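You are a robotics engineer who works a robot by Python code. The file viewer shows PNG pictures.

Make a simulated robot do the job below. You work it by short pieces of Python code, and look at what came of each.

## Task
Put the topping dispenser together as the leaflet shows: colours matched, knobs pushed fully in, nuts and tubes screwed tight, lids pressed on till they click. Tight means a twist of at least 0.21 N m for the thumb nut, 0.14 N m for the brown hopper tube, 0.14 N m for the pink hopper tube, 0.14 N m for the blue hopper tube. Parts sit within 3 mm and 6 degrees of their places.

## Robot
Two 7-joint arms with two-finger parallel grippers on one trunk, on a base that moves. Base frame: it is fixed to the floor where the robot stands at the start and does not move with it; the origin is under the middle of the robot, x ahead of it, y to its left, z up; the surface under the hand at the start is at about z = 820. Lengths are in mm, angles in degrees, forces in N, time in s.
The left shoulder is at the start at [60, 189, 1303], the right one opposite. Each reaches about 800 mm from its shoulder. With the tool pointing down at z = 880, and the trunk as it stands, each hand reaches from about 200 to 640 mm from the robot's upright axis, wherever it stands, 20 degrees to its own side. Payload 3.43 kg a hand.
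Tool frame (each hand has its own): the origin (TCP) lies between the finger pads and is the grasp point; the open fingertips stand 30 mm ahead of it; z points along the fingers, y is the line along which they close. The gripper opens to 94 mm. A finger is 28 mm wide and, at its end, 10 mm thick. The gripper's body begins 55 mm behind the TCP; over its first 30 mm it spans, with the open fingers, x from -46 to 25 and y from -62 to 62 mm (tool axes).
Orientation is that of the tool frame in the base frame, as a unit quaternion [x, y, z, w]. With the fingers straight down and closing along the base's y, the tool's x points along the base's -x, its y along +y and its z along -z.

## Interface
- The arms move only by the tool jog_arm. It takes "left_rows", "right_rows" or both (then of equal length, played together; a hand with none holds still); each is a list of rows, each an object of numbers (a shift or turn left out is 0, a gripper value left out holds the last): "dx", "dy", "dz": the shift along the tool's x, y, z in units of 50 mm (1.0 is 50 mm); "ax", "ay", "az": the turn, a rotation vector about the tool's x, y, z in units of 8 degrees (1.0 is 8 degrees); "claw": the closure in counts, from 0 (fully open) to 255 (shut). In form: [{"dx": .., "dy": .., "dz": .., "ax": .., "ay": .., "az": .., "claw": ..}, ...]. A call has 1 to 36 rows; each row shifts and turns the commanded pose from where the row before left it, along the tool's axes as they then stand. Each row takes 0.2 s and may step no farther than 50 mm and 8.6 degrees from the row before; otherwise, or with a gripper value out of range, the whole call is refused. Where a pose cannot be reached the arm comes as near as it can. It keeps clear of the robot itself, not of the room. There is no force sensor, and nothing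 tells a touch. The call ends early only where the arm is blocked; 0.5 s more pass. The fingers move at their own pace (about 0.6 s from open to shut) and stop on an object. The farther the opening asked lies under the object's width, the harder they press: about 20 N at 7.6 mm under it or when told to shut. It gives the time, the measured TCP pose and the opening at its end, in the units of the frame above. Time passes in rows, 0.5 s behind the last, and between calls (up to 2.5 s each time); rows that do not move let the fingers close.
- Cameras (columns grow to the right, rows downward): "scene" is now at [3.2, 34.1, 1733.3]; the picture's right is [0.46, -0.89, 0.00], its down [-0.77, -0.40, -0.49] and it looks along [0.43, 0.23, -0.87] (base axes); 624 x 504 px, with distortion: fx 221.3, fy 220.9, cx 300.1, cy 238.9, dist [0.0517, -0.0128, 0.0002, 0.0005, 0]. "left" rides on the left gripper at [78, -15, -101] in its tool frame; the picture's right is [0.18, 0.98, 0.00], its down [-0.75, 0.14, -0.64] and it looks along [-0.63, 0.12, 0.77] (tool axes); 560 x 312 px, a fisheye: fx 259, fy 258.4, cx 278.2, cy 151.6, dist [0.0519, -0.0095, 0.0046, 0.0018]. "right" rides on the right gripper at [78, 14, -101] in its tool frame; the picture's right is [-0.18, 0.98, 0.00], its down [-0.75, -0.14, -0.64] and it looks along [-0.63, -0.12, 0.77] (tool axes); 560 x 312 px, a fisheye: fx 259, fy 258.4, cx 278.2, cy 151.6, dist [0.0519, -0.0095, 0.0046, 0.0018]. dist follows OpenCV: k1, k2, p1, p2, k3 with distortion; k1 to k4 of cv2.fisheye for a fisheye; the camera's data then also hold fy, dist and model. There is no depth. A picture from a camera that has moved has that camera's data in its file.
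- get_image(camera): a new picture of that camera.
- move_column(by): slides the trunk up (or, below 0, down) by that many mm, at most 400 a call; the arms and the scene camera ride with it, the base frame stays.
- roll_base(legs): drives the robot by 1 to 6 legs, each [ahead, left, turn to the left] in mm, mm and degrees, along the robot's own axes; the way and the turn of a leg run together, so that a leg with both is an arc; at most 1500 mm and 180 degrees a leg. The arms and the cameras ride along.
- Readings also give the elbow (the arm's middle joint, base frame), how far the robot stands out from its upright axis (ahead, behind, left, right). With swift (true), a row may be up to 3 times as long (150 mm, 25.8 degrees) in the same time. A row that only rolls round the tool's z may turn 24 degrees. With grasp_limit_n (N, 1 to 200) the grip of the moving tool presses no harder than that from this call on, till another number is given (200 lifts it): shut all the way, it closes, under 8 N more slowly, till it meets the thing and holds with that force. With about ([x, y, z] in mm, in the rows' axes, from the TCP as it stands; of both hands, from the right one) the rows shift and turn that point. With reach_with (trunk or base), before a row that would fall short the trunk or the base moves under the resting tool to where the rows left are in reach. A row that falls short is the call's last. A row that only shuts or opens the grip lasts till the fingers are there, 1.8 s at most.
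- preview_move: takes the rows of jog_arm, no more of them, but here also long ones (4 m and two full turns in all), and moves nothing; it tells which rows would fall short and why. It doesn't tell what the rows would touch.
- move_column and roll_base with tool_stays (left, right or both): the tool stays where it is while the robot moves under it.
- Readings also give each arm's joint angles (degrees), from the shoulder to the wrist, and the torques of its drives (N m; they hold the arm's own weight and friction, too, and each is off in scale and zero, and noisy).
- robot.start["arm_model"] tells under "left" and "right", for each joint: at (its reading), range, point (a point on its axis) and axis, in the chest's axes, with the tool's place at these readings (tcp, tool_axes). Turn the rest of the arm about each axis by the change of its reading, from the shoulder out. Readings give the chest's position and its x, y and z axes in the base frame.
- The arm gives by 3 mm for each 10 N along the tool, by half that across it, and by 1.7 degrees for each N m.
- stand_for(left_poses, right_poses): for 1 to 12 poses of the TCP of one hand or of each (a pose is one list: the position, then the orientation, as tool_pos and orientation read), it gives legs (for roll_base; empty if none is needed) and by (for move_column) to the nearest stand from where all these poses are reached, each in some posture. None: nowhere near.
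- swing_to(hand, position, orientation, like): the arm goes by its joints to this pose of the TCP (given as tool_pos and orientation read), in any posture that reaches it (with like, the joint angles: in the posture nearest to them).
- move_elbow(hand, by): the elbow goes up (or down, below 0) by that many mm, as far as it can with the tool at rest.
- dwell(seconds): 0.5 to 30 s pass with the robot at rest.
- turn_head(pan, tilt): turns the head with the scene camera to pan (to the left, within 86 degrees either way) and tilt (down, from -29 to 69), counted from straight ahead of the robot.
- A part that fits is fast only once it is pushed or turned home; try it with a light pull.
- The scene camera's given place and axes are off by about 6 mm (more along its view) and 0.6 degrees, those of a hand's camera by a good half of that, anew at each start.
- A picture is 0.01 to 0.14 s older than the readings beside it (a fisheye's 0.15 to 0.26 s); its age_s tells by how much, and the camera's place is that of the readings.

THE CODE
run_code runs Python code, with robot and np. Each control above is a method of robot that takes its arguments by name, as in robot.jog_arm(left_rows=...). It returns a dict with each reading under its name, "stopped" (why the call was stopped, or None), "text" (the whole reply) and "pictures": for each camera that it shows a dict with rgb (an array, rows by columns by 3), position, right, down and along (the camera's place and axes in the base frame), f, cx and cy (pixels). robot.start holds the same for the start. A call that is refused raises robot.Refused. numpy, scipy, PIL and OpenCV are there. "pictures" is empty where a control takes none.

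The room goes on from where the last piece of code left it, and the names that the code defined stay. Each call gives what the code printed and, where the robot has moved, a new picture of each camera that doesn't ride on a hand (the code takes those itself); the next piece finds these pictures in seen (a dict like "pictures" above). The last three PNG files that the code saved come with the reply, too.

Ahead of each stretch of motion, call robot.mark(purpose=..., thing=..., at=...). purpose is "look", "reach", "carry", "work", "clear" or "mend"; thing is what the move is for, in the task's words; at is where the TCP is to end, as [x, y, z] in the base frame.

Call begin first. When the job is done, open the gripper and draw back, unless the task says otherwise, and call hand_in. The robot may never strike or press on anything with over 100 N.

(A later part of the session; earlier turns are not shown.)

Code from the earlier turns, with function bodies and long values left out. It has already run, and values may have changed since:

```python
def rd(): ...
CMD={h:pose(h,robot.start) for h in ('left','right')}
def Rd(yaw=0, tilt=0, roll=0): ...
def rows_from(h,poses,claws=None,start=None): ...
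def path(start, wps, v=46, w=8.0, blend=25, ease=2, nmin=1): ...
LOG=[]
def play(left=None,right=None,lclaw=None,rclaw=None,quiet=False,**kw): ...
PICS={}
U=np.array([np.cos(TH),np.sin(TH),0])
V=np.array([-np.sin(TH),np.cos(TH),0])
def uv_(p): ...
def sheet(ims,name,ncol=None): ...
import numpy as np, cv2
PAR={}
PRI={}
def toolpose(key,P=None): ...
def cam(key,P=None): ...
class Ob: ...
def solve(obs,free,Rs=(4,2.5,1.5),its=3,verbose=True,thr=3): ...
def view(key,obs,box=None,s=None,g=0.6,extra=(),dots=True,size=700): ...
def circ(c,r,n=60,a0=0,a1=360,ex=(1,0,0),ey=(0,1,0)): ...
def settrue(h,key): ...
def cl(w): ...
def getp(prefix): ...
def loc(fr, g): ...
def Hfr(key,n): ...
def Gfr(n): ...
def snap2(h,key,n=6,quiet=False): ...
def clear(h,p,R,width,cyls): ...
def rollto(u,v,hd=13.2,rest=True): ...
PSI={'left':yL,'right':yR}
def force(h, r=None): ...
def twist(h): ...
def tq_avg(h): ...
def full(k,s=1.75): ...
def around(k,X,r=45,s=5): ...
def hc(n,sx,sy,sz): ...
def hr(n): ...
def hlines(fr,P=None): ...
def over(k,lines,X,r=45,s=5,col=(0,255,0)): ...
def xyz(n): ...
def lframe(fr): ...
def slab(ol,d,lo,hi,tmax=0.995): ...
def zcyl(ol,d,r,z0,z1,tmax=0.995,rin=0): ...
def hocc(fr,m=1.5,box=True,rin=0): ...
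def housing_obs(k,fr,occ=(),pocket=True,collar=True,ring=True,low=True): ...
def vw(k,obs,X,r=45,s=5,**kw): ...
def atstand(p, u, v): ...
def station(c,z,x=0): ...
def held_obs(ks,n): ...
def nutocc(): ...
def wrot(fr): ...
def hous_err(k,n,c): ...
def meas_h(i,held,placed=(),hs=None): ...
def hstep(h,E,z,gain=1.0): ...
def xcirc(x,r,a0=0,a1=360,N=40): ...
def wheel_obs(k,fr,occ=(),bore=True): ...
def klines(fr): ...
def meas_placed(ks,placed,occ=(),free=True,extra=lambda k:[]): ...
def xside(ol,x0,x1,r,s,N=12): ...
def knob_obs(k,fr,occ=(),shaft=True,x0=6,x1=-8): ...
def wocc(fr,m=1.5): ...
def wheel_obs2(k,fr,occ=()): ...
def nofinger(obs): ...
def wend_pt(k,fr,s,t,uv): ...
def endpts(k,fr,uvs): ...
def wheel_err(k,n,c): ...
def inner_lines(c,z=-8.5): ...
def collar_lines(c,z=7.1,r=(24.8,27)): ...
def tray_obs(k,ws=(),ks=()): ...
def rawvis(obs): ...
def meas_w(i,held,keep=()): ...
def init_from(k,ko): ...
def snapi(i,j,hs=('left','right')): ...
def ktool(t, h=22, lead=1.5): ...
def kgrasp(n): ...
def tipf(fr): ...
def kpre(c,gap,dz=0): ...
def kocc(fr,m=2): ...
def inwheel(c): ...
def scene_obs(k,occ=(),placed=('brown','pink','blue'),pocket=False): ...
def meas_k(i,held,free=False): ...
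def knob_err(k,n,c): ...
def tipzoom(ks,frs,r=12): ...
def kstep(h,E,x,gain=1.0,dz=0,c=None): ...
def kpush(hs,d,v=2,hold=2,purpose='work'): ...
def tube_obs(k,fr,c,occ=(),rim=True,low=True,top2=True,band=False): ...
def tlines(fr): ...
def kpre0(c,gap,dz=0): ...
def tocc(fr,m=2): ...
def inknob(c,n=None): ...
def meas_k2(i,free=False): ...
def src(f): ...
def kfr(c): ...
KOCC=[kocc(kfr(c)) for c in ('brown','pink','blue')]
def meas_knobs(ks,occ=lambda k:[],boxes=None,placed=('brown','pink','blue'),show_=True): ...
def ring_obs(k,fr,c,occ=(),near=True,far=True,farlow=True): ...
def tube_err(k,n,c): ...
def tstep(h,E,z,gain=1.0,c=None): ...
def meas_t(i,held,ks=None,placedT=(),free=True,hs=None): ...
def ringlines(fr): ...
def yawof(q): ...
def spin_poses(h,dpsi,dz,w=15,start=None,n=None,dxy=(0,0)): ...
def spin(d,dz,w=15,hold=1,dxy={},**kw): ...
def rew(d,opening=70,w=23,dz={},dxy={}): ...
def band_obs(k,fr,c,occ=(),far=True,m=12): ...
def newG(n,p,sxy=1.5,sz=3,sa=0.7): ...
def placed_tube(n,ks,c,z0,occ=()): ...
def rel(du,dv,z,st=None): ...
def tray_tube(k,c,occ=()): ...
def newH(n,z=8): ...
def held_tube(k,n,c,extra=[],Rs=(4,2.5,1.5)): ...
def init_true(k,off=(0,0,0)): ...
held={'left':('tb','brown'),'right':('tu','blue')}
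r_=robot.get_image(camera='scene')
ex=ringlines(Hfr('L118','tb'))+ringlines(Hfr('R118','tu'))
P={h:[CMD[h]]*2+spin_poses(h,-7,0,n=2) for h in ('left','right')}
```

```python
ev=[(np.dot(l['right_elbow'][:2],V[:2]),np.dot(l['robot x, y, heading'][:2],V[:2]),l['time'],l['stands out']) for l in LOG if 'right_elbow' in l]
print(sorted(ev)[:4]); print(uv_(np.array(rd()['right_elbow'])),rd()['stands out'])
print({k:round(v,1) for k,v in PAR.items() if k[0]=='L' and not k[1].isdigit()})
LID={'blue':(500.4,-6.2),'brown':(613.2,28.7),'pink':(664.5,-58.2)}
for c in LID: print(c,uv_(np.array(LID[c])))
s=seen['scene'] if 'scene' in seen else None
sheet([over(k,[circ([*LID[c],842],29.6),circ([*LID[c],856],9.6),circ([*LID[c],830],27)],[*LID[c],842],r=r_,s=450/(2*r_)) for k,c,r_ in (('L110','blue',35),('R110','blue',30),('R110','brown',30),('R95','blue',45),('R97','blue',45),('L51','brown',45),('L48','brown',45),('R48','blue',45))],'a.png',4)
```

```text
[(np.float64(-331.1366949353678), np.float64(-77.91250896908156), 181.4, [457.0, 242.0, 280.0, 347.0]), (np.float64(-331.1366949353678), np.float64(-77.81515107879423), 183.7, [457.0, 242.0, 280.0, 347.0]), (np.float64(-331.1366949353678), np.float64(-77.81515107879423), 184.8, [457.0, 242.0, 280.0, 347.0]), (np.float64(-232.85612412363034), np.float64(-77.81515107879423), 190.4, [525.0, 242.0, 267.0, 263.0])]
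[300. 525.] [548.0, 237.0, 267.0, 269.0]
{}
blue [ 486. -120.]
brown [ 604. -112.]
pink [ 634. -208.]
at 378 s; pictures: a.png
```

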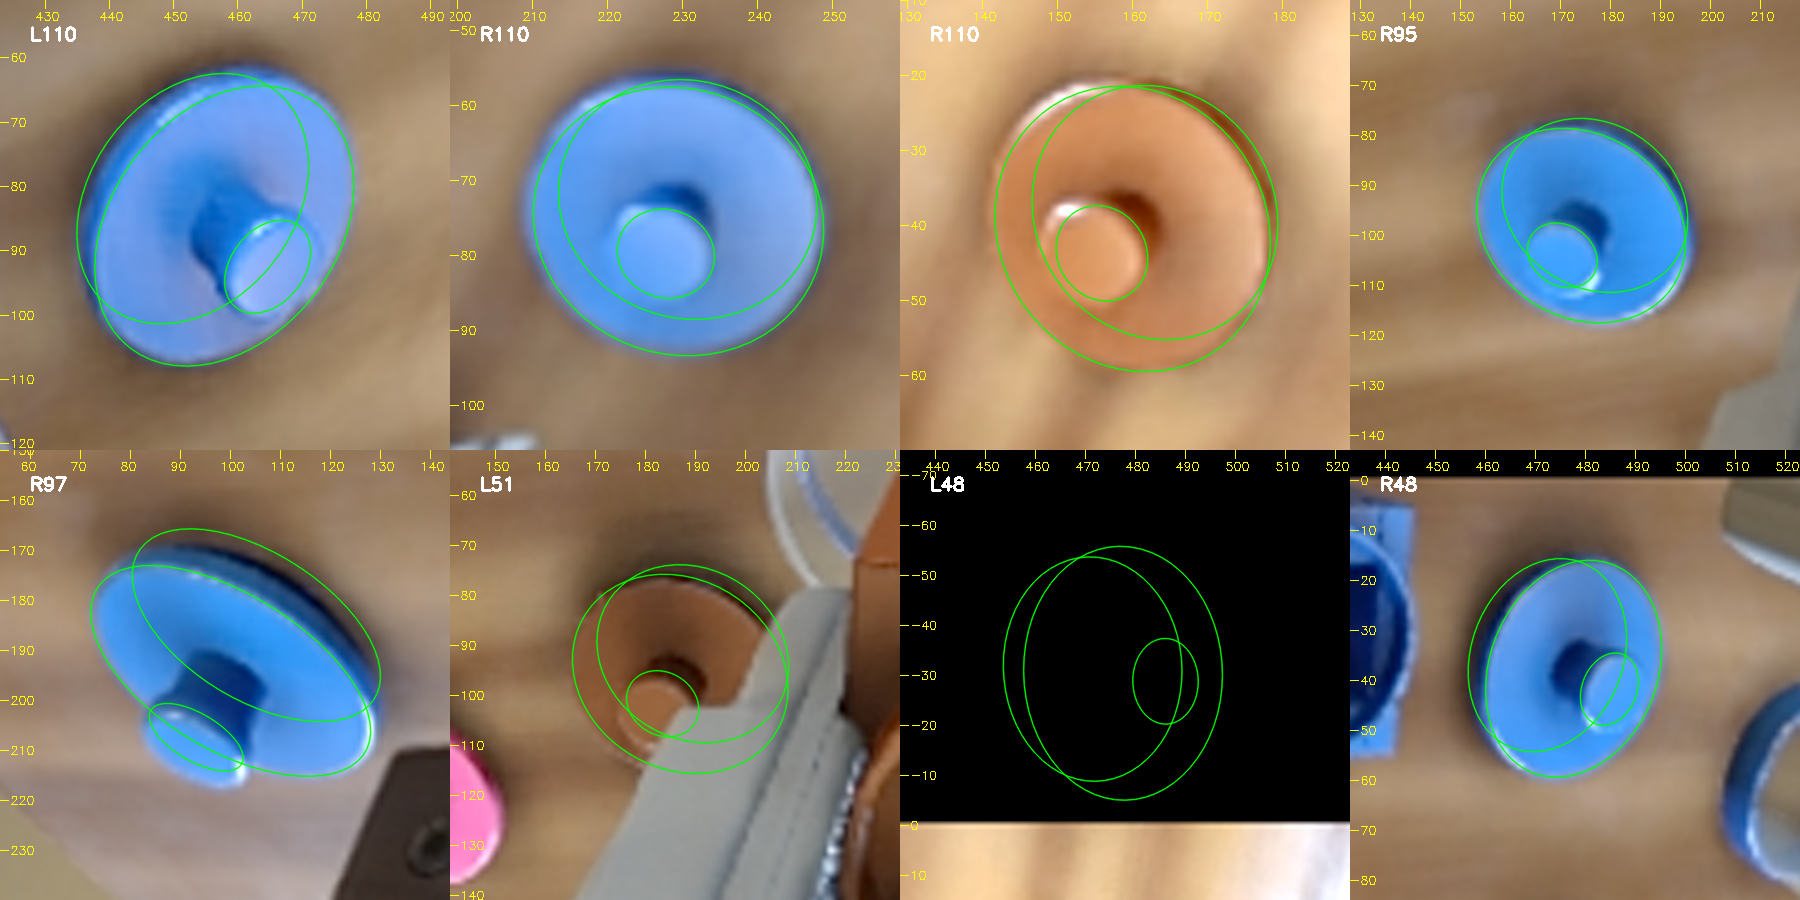

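```python
back={'left':5.2,'right':4.6}; dz={'left':2.2,'right':0.0}; a={}
ends={'left':(rel(480,70,1135),Rd(0)),'right':(rel(420,-175,1135),Rd(0))}
pre={h:spin_poses(h,back[h],dz[h],n=2) for h in back}
W={h:[(pre[h][-1][0]*[1,1,0]+[0,0,1136],Rd(PSI[h]+back[h]+12)),ends[h]] for h in back}
n=max(len(path(pre[h][-1],W[h],v=30,w=18,blend=10)) for h in back)
for h in back:
    ps=path(pre[h][-1],W[h],v=30,w=18,blend=10,nmin=n)
    a[h]=pre[h]+[pre[h][-1]]*2+ps
    a[h[0]+'claw']=[None,None,cl(70),None]+[None]*5+[cl(42)]
cy={c:(station(c,0)[:2],29.6,1087) for c in ('brown','pink','blue')}
for h in back: print(h,[min(clear(h,p_,R_,70 if i<10 else 42,cy).values()) for i,(p_,R_) in enumerate(a[h])],[round(p_[2]) for p_,R_ in a[h]])
t=robot.preview_move(left_rows=rows_from('left',a['left']),right_rows=rows_from('right',a['right']))['text']; print(t)
if 'every row' in t:
    robot.mark(purpose='clear',thing='brown and blue hopper tubes',at=[float(x) for x in ends['left'][0]])
    a['left']+=[a['left'][-1]]; a['right']+=[a['right'][-1]]
    r=play(**a,swift=True)
    snap2('left','L119'); snap2('right','R119')
    sheet([full('L119',2.5),full('R119',2.5)],'a.png',1)
```

```text
left [5.2, 5.2, 5.2, 5.2, 5.2, 7.9, 19.4, 19.1, 19.3, 18.6, 18.3, 18.2, 18.1, 18.0] [1094, 1095, 1095, 1095, 1104, 1123, 1136, 1136, 1136, 1135, 1135, 1135, 1135, 1135]
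right [4.7, 4.7, 4.7, 4.7, 4.8, 7.0, 19.1, 19.2, 18.9, 18.5, 18.3, 19.6, 24.9, 28.8] [1093, 1093, 1093, 1093, 1103, 1122, 1136, 1136, 1136, 1135, 1135, 1135, 1135, 1135]
every row is in reach
t 382.7 stopped None base [-95.2, 662.6, 13.5] chest [-94.0, 664.5, 1257.9]
left [ 355.4  844.  1136.1] err [-1.1  1.9  1.1] rot [ 0.    0.23 -0.11] w 41.2 q [-15.7, 25.6, 20.0, 83.9, 0.0, 50.5, 2.4] tq [-0.69, -12.25, -9.36, -4.77, 0.04, -0.06, 0.11]
right [ 353.8  589.8 1134.5] err [-0.3 -0.  -0.5] rot [0.23 0.   0.11] w 42.5 q [-2.1, 9.0, 29.5, 99.0, 0.2, 42.4, 15.1] tq [-1.68, -6.16, -8.26, -6.08, 0.22, 0.19, 0.02]
L119 tool-cmd [-1.1  1.9  1.1] camtcp-cmd [ 1.9 -0.2  0.9]
R119 tool-cmd [-0.3 -0.  -0.5] camtcp-cmd [-0.2  0.2  0.5]
at 383 s; pictures: scene, a.png
```

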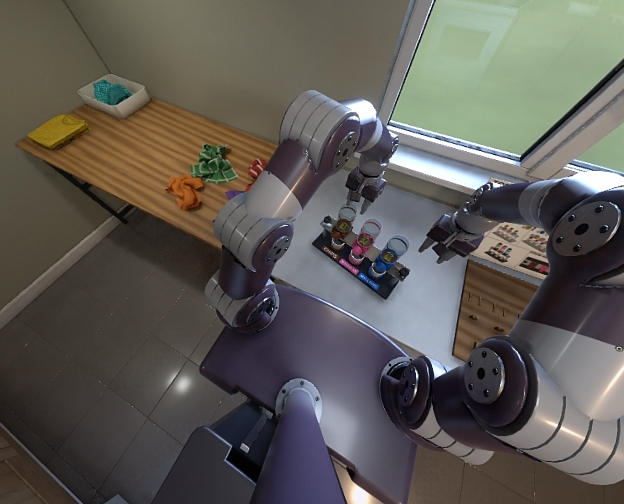

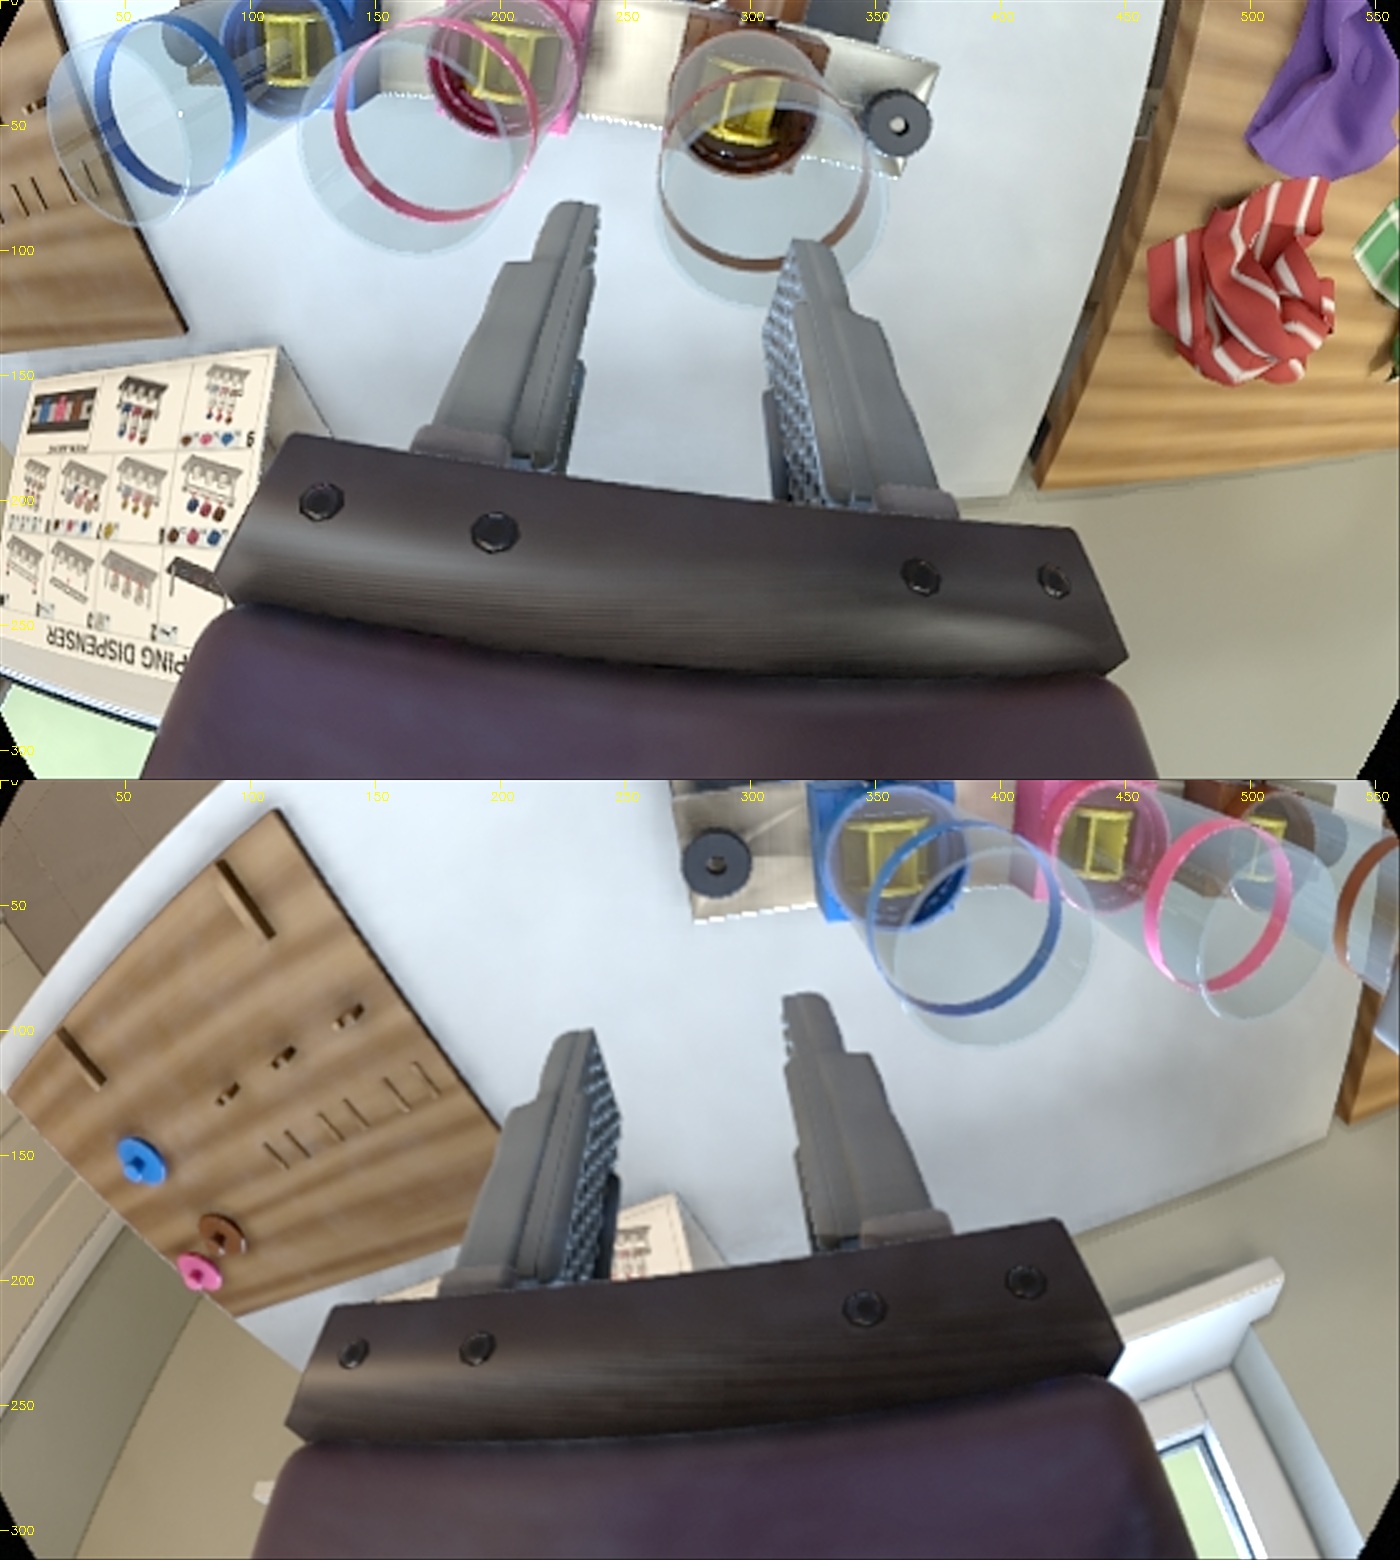

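```python
CS=('brown','pink','blue')
for c in CS:
    newG('P'+c,station(c,1086.3),sxy=1.5,sz=1.5,sa=0.15); s_=station(c,0); PAR['W'+c+'.x']=s_[0]; PAR['W'+c+'.y']=s_[1]
    PAR['W'+c+'.yaw']=-4.4 if c=='pink' else -0.5; PRI['W'+c+'.yaw']=(PAR['W'+c+'.yaw'],3)
def ptube_obs(k,c,occ=(),rim=True):
    fr=Gfr('P'+c); O=band_obs(k,fr,c,occ=occ)
    if rim: O+=tube_obs(k,fr,c,low=False,top2=False,occ=occ)[:1]
    for o in O: o.R=None
    return O
init_true('L119',(0.3,0.8,0.5)); init_true('R119',(0.5,0.5,0))
A=[]
for k in ('L119','R119'):
    O=scene_obs(k,KOCC+[tocc(Gfr('P'+c),1) for c in CS]); T=[]
    for c in CS: T+=ptube_obs(k,c)
    solve(O+T,[k],Rs=(2.5,2,1.5),verbose=False); PICS[k]['obs']=O+T; A+=O+T
solve(A,['L119','R119']+['P'+c for c in CS]+['W'+c for c in CS],Rs=(2,1.5),verbose=False)
for c in CS: print(c,np.round(xyz('P'+c)-station(c,0),2),getp('P'+c),'|',getp('W'+c))
for kk in ('L119','R119'): print(kk,'true-cmd',np.round(toolpose(kk)[0]-PICS[kk]['cmd'][0],2))
sheet([view('L119',PICS['L119']['obs'],(10,0,390,130),4.8),view('R119',PICS['R119']['obs'],(260,0,560,120),6)],'a.png',1)
```

```text
brown [   1.21   -0.24 1086.52] x=346.69 y=863.21 z=1086.52 yaw=-0.00 a=-0.16 b=0.33 | x=346.21 y=862.61 z=976.31 yaw=-2.26 a=0.00 b=0.00
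pink [   0.85    0.2  1086.46] x=345.74 y=768.41 z=1086.46 yaw=0.00 a=0.12 b=0.36 | x=344.73 y=768.46 z=976.28 yaw=-3.62 a=0.02 b=-0.00
blue [   0.97    0.21 1086.45] x=345.27 y=673.18 z=1086.45 yaw=-0.00 a=-0.12 b=0.22 | x=344.64 y=673.16 z=976.42 yaw=-1.00 a=0.02 b=0.00
L119 true-cmd [0.54 1.17 0.75]
R119 true-cmd [-0.25  1.16 -0.25]
at 383 s; pictures: a.png
```

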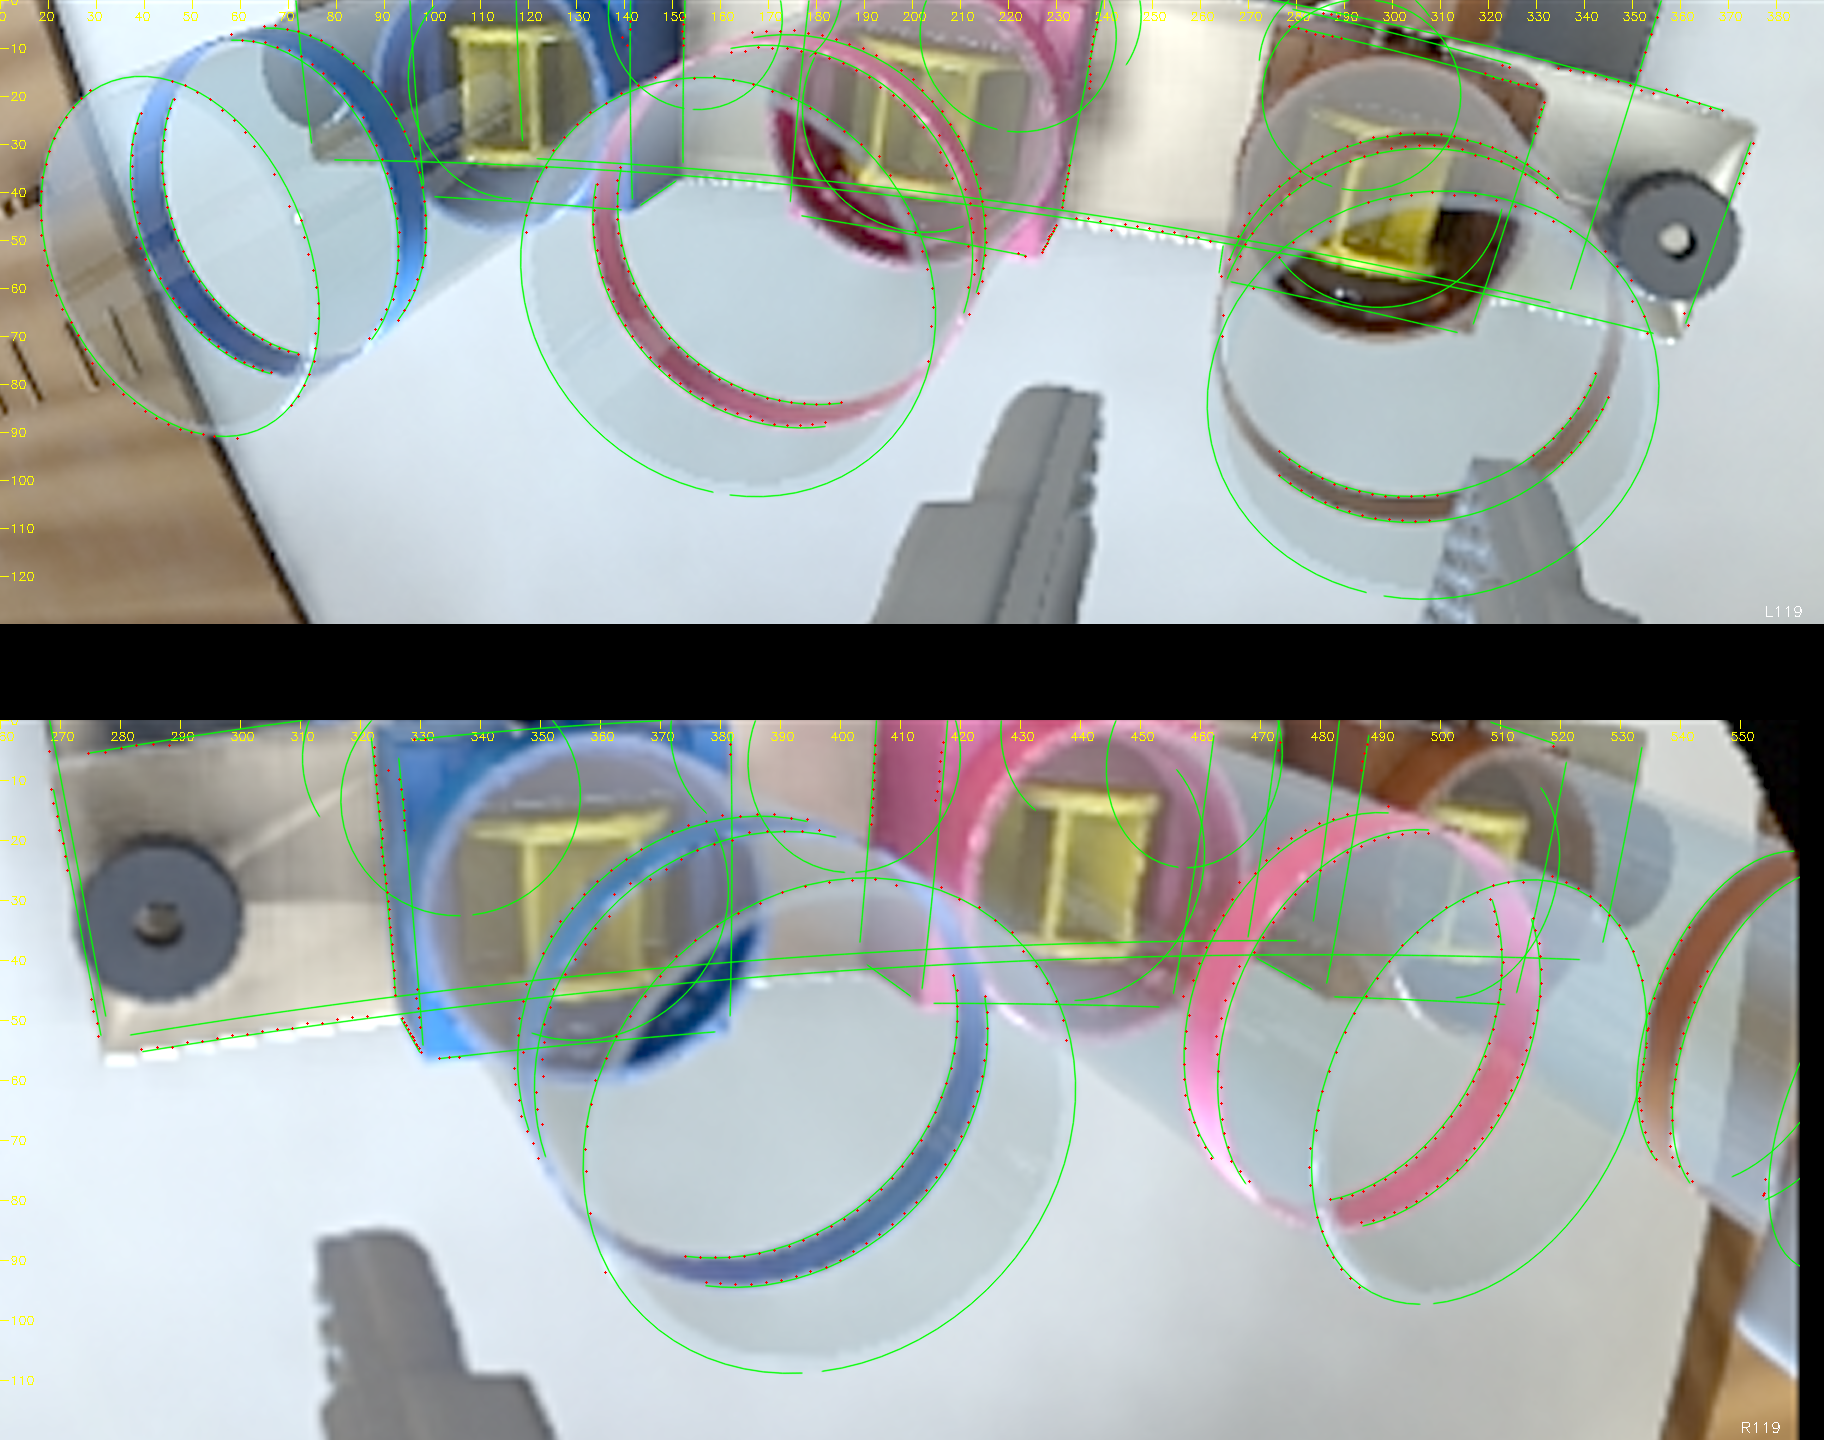

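```python
robot.mark(purpose='reach',thing='brown lid',at=[float(x) for x in (540*U-10*V)[:2]]+[1135.])
r=rollto(61,-80)
snap2('left','L120'); snap2('right','R120')
for n,v,s in (('Lm.r',29.8,0.7),('Lm.t',4,1),('Lm.kr',10.3,0.7),('Lm.kz',16,2)): PAR[n]=v; PRI[n]=(v,s)
for c in CS: newG('D'+c,[*LID[c],842],sxy=3,sz=1.5,sa=0.02)
def lidlines(fr): P=PAR; return [fr(P,circ([0,0,z],r)) for z,r in ((0,P['Lm.r']),(-P['Lm.t'],P['Lm.r']),(P['Lm.kz'],P['Lm.kr']))]
ex=sum([lidlines(Gfr('D'+c)) for c in CS],[])
sheet([view(k,[],(0,0,560,220),3.3,extra=ex) for k in ('L120','R120')],'a.png',1)
```

```text
at [ 58. 668.] heading 13.3
t 387.4 stopped None base [75.0, -57.2, 13.3] chest [77.9, -57.3, 1257.4]
left [ 529.2  121.8 1135.8] err [0. 0. 0.] rot [0. 0. 0.] w 41.2 q [-15.8, 25.6, 20.0, 83.9, 0.0, 50.5, 2.5] tq [0.02, -12.12, -9.25, -5.05, 0.03, -0.08, 0.07]
right [ 526.  -129.9 1136.5] err [0. 0. 0.] rot [0. 0. 0.] w 42.5 q [-2.2, 9.1, 29.5, 98.9, 0.2, 42.4, 15.2] tq [-1.91, -6.27, -8.12, -6.18, 0.16, 0.23, 0.05]
at [ 60. -73.] heading 13.31
L120 tool-cmd [0. 0. 0.] camtcp-cmd [ 0.1 -0.4  0.4]
R120 tool-cmd [0. 0. 0.] camtcp-cmd [ 1.5  0.3 -1.5]
at 387 s; pictures: scene, a.png
```

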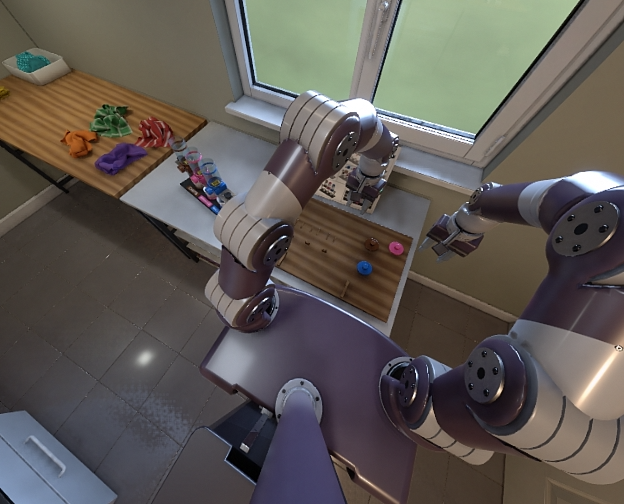

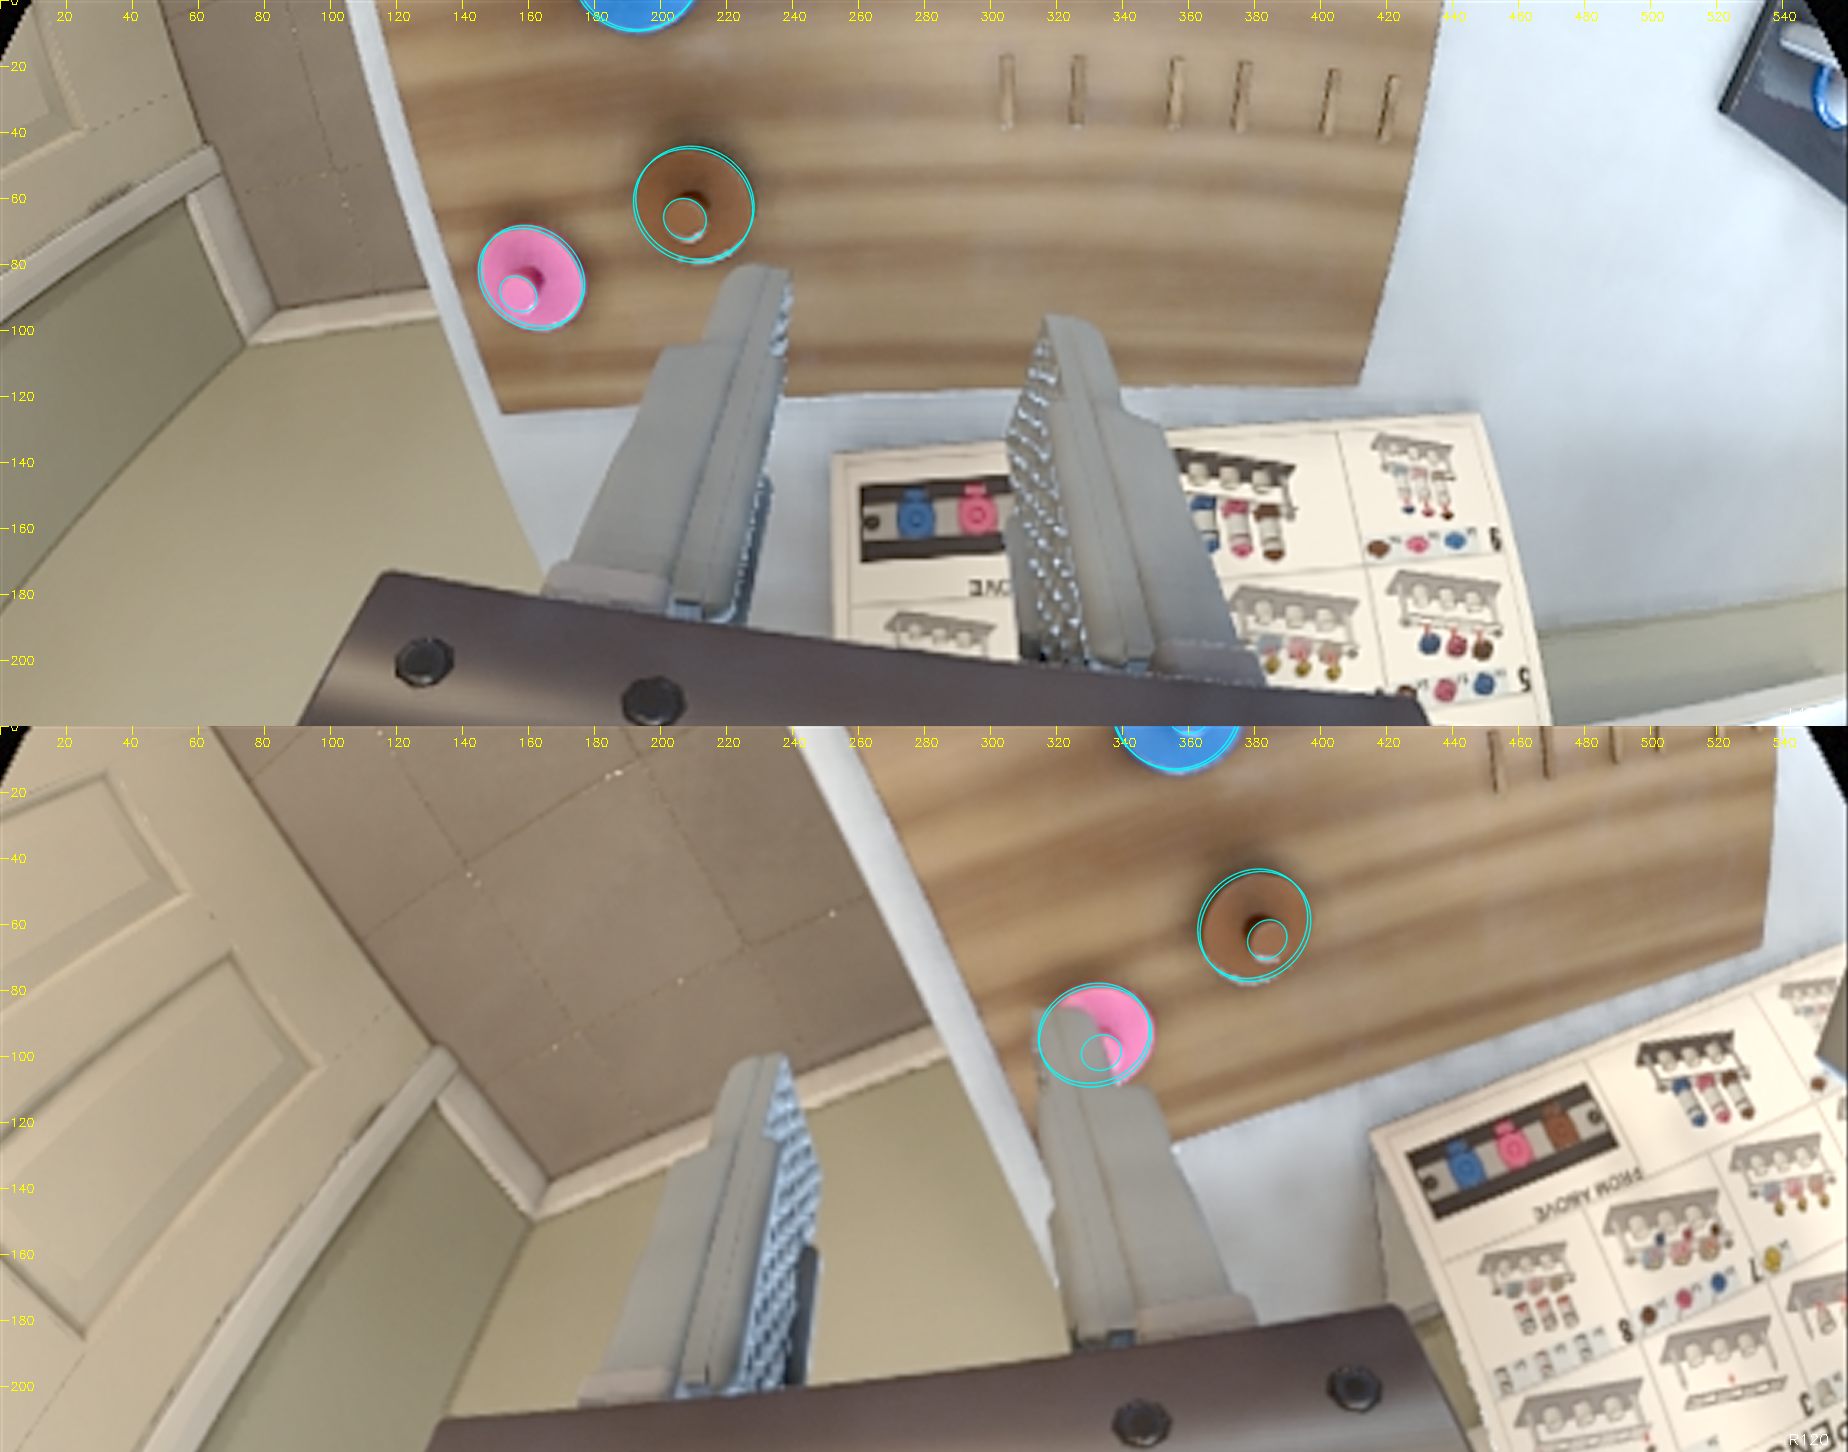

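```python
hb=np.r_[LID['brown'],902]
pl=path(CMD['left'],[(hb+[-3,3,40],Rd(0)),(hb,Rd(0))],v=46,blend=25)
t=robot.preview_move(left_rows=rows_from('left',pl))['text']; print(t)
if 'every row' in t:
    robot.mark(purpose='reach',thing='brown lid',at=[float(x) for x in hb])
    r=play(left=pl+[pl[-1]]*2,grasp_limit_n=200)
    snap2('left','L121'); snap2('right','R121')
    ex=sum([lidlines(Gfr('D'+c)) for c in CS],[])
    sheet([view('L121',[],(60,0,400,160),5.3,extra=ex)],'a.png',1)
```

```text
every row is in reach
t 389.4 stopped None base [74.9, -57.2, 13.3] chest [78.4, -57.8, 1257.4]
left [613.4  28.8 902.1] err [0.2 0.1 0.1] rot [ 0.    0.23 -0.11] w 41.2 q [-25.5, 75.2, 13.1, 45.1, 0.0, 46.8, 12.1] tq [0.25, -16.78, -9.8, -4.66, 0.05, -0.13, 0.06]
L121 tool-cmd [0.2 0.1 0.1] camtcp-cmd [ 3.1 -1.  -0.6]
R121 tool-cmd [ 0.2  0.4 -1.7] camtcp-cmd [ 1.  -0.7 -1.6]
at 389 s; pictures: scene, a.png
```

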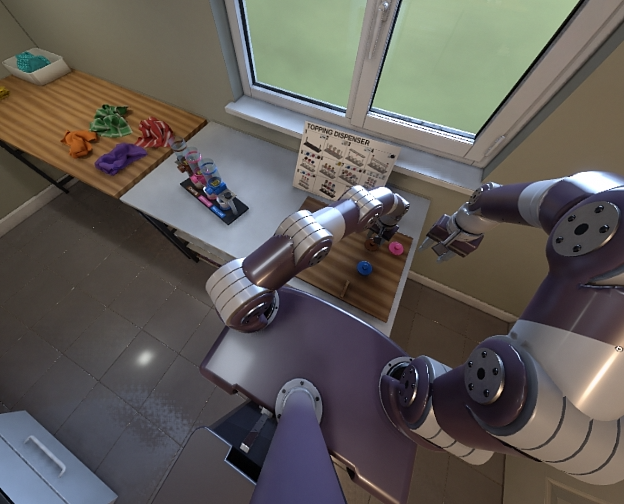

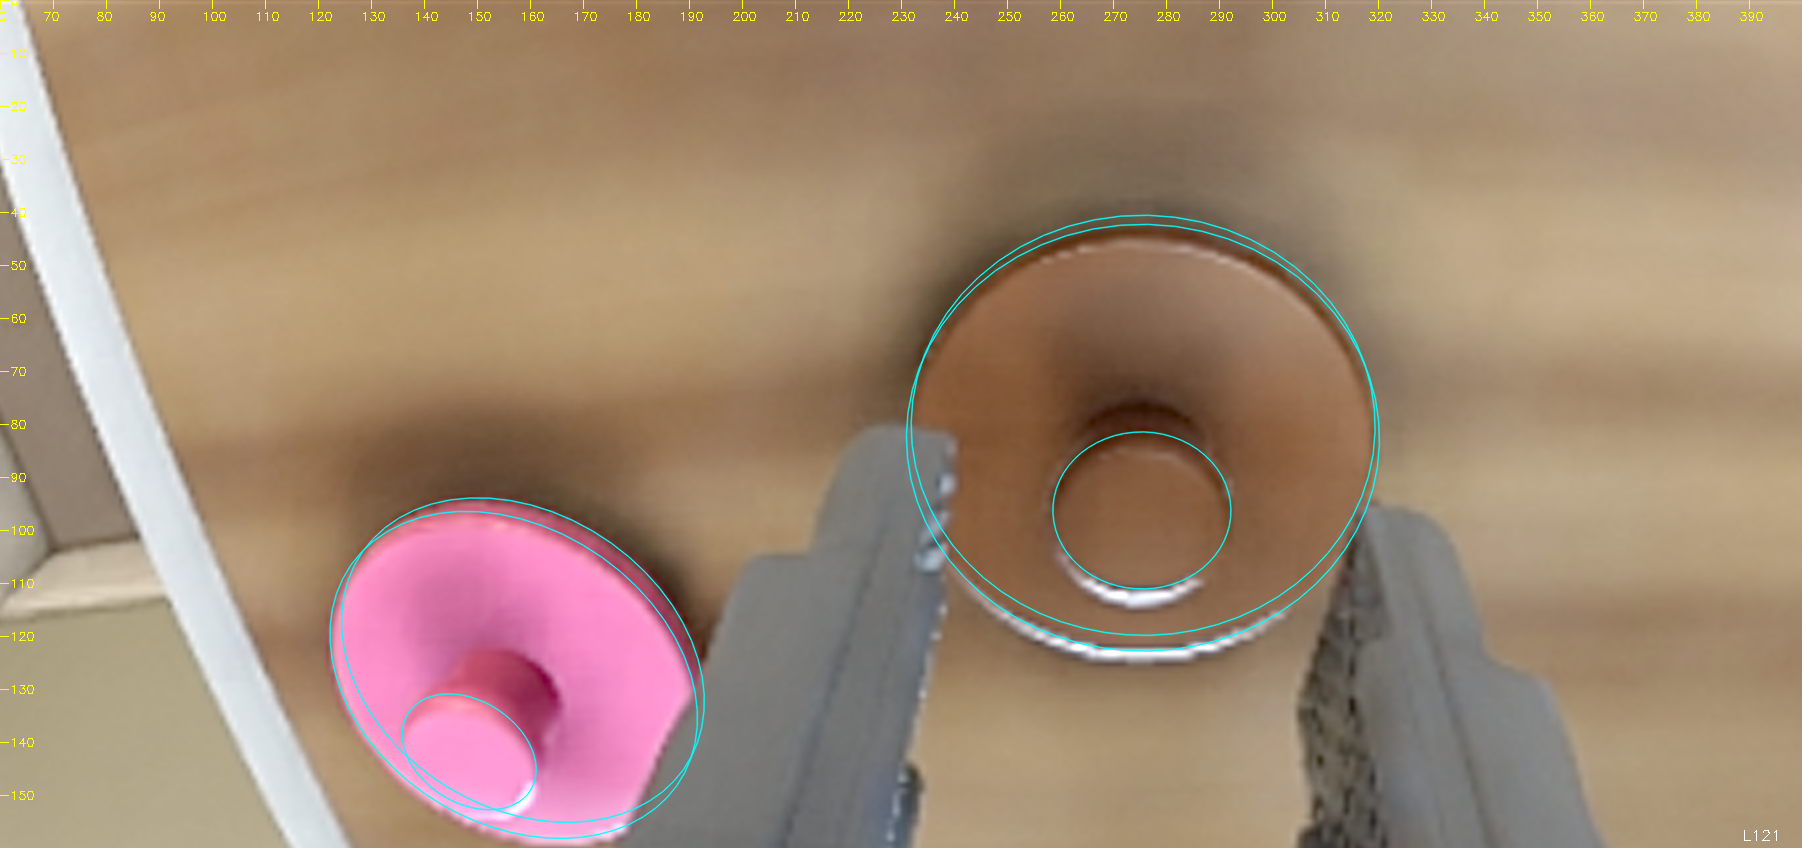

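```python
PAR['Lm.z']=842; PRI['Lm.z']=(842,2)
def Dfr(c): return lambda P,X: np.array(X,float)+[P['D'+c+'.x'],P['D'+c+'.y'],P['Lm.z']]
def lid_obs(k,fr,occ=(),knob=True):
    O,M=lframe(fr); ol=M@(cam(k)['position']-O); az=np.degrees(np.arctan2(ol[1],ol[0])); rho=np.hypot(ol[0],ol[1]); ha=np.degrees(np.arccos(min(1,30/rho)))
    def kn(o,X):
        O,M=lframe(fr); return zcyl(M@(o-O),(X-o)@M.T,12.5,0.5,PAR['Lm.kz']+1.5)
    out=[Ob(k,loc(fr,lambda P:circ([0,0,-P['Lm.t']],P['Lm.r'],36,az-ha+8,az+ha-8)),'llow',occ=list(occ)),
         Ob(k,loc(fr,lambda P:circ([0,0,0],P['Lm.r'],48,az+ha+5,az+355-ha)),'ltop',occ=list(occ)+[kn])]
    if knob: out.append(Ob(k,loc(fr,lambda P:circ([0,0,P['Lm.kz']],P['Lm.kr'],20,az+95,az+265)),'lkn',occ=list(occ),w=0.6))
    return out
init_true('L121',(0.2,-0.3,0))
PAIRS=[('L121','brown'),('L121','pink'),('L120','brown'),('L120','pink'),('R120','brown'),('R120','pink'),('L110','blue'),('R110','blue'),('R110','brown'),('R95','blue'),('R97','blue'),('R48','blue')]
OO={p:lid_obs(p[0],Dfr(p[1])) for p in PAIRS}; A=sum(OO.values(),[])
solve(A,['Lm','L121','L120','R120']+['D%s.%s'%(c,a) for c in CS for a in 'xy'],Rs=(3,2,1.5))
print(np.round(toolpose('L121')[0]-PICS['L121']['cmd'][0],2))
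sheet([vw(k,OO[(k,c)],Dfr(c)(PAR,[0,0,4]),r=r_,s=450/(2*r_)) for (k,c),r_ in zip(PAIRS,(52,45,25,25,25,25,32,28,28,30,38,30))],'a.png',4)
```

```text
Lm r=29.15(0.08) t=5.18(0.28) kr=8.96(0.26) kz=18.89(0.50) z=842.47(0.18)
L121 x=-0.77(0.24) y=1.05(0.23) z=0.80(0.32) a=0.03(0.07) b=0.02(0.07) c=0.05(0.07)
L120 x=0.06(0.46) y=0.67(0.44) z=-0.17(0.66) a=0.03(0.06) b=-0.00(0.06) c=-0.02(0.07)
R120 x=-0.63(0.48) y=-0.57(0.46) z=-0.46(0.69) a=-0.02(0.06) b=0.04(0.06) c=-0.02(0.07)
Dbrown.x =615.07(0.19)
Dbrown.y =30.00(0.21)
Dpink.x =664.77(0.26)
Dpink.y =-57.54(0.29)
Dblue.x =501.49(0.09)
Dblue.y =-5.55(0.09)
[0.87 0.59 0.53]
at 389 s; pictures: a.png
```

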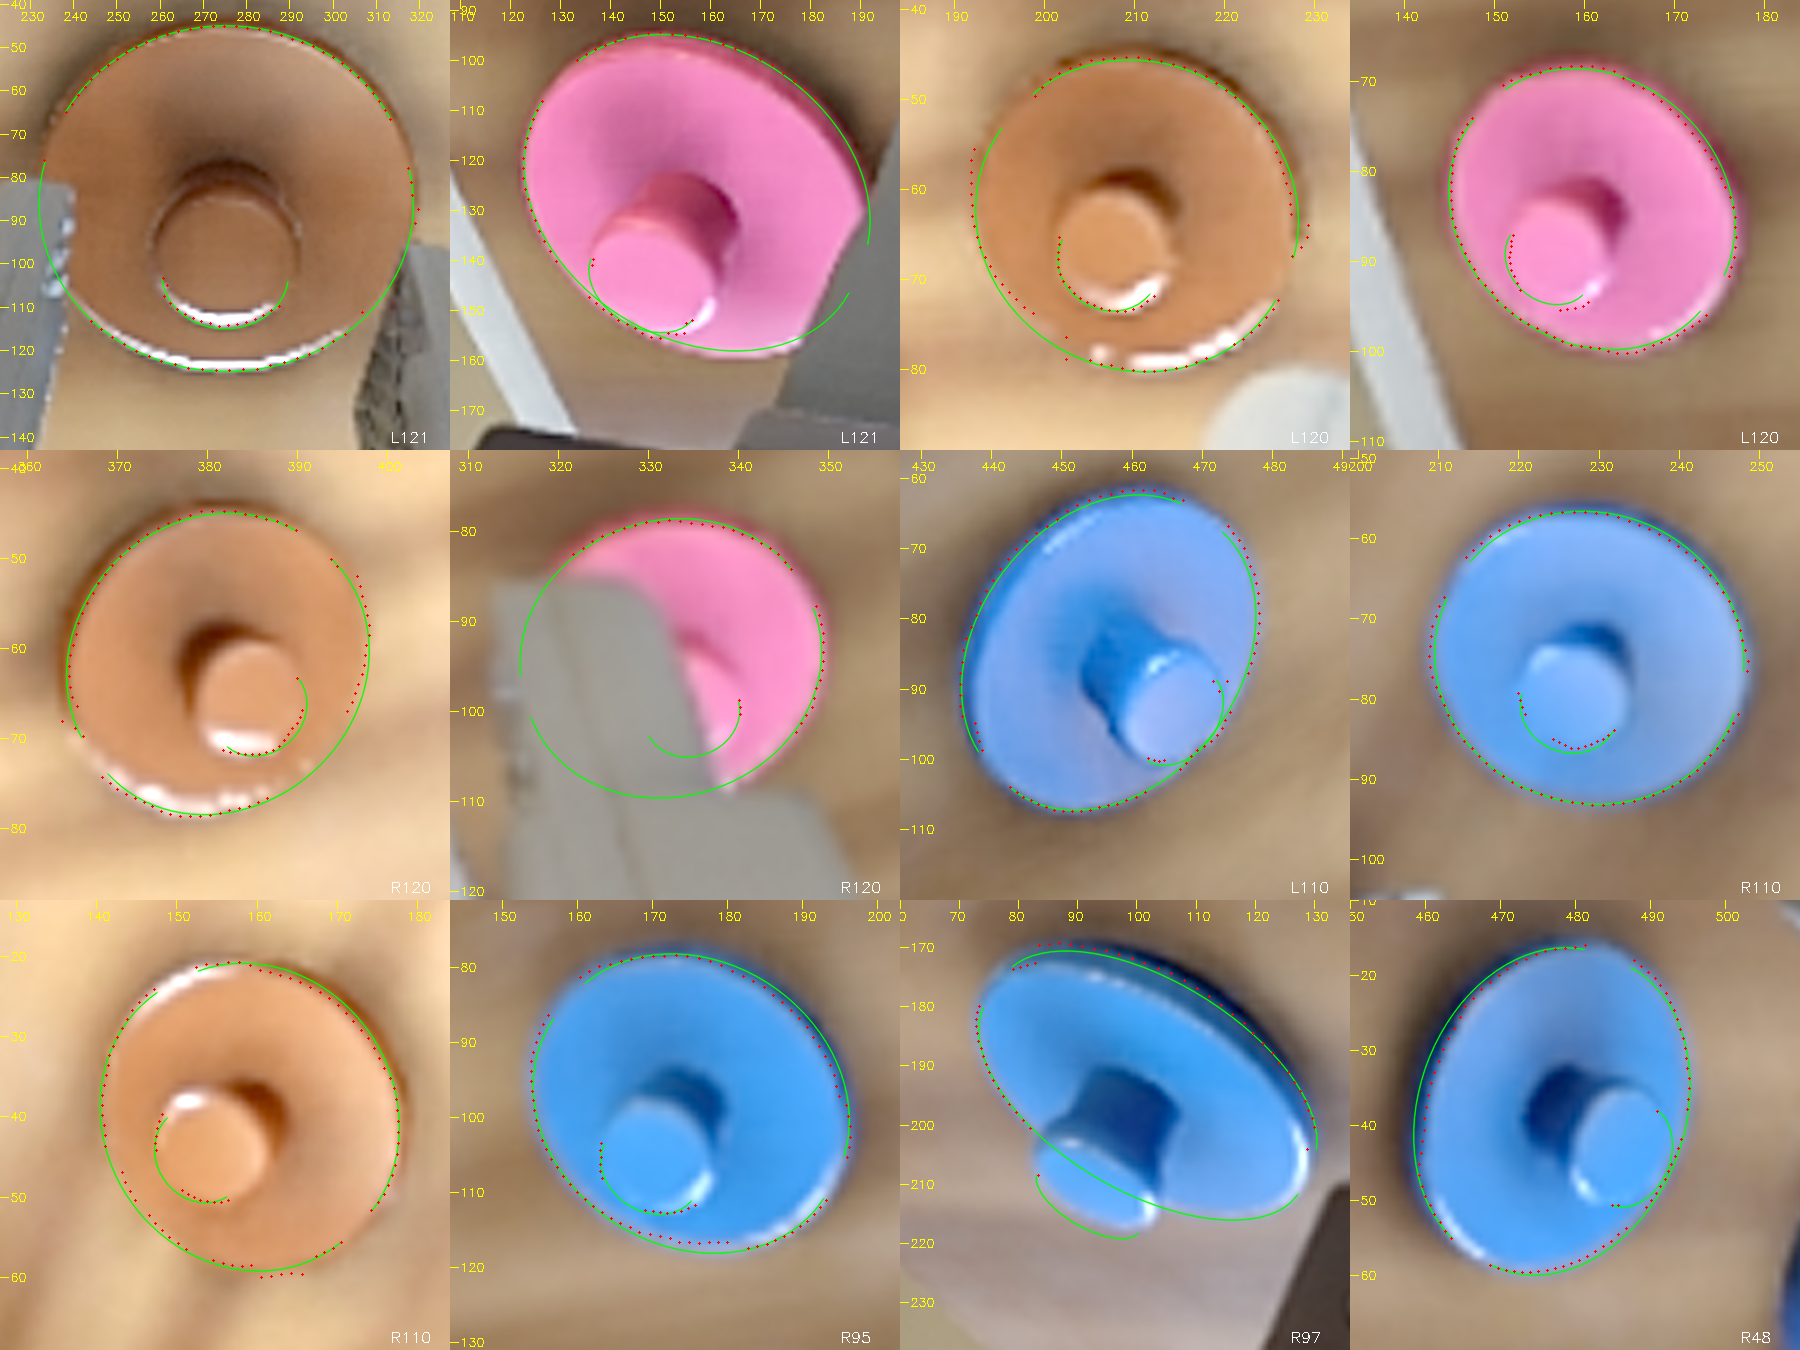

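```python
for n,v in (('Lm.r',29.4),('Lm.t',4.5),('Lm.kr',10.0),('Lm.kz',17.2)): PAR[n]=v; PRI[n]=(v,0.5)
settrue('left','L121')
g=np.array([614.6,30.0,874.8])
robot.mark(purpose='reach',thing='brown lid',at=[float(x) for x in g])
pl=path(CMD['left'],[(g,Rd(0))],v=16,ease=1)
r=play(left=pl+[pl[-1]]*2,lclaw=[None]*len(pl)+[None,255])
snap2('left','L122')
newH('db',32.4); PRI['db.a']=(0,0.3); PRI['db.b']=(0,0.3)
fr=Hfr('L122','db')
sheet([view('L122',[],(200,20,360,170),7,extra=lidlines(fr))],'a.png',1)
```

```text
settrue left [0.87 0.59 0.53] [ 0.07  0.26 -0.01]
t 390.7 stopped None base [75.0, -57.2, 13.3] chest [77.8, -58.1, 1257.3]
left [613.9  29.6 873.3] err [-0.7 -0.4 -1.5] rot [ 0.   -0.11 -0.  ] w 20.3 q [-25.4, 80.1, 12.2, 41.7, -0.1, 45.6, 12.1] tq [-0.47, -15.7, -9.58, -4.77, -0.01, -0.07, 0.1]
L122 tool-cmd [-0.7 -0.4 -1.5] camtcp-cmd [ 0.6 -0.6 -0.6]
at 391 s; pictures: scene, a.png
```

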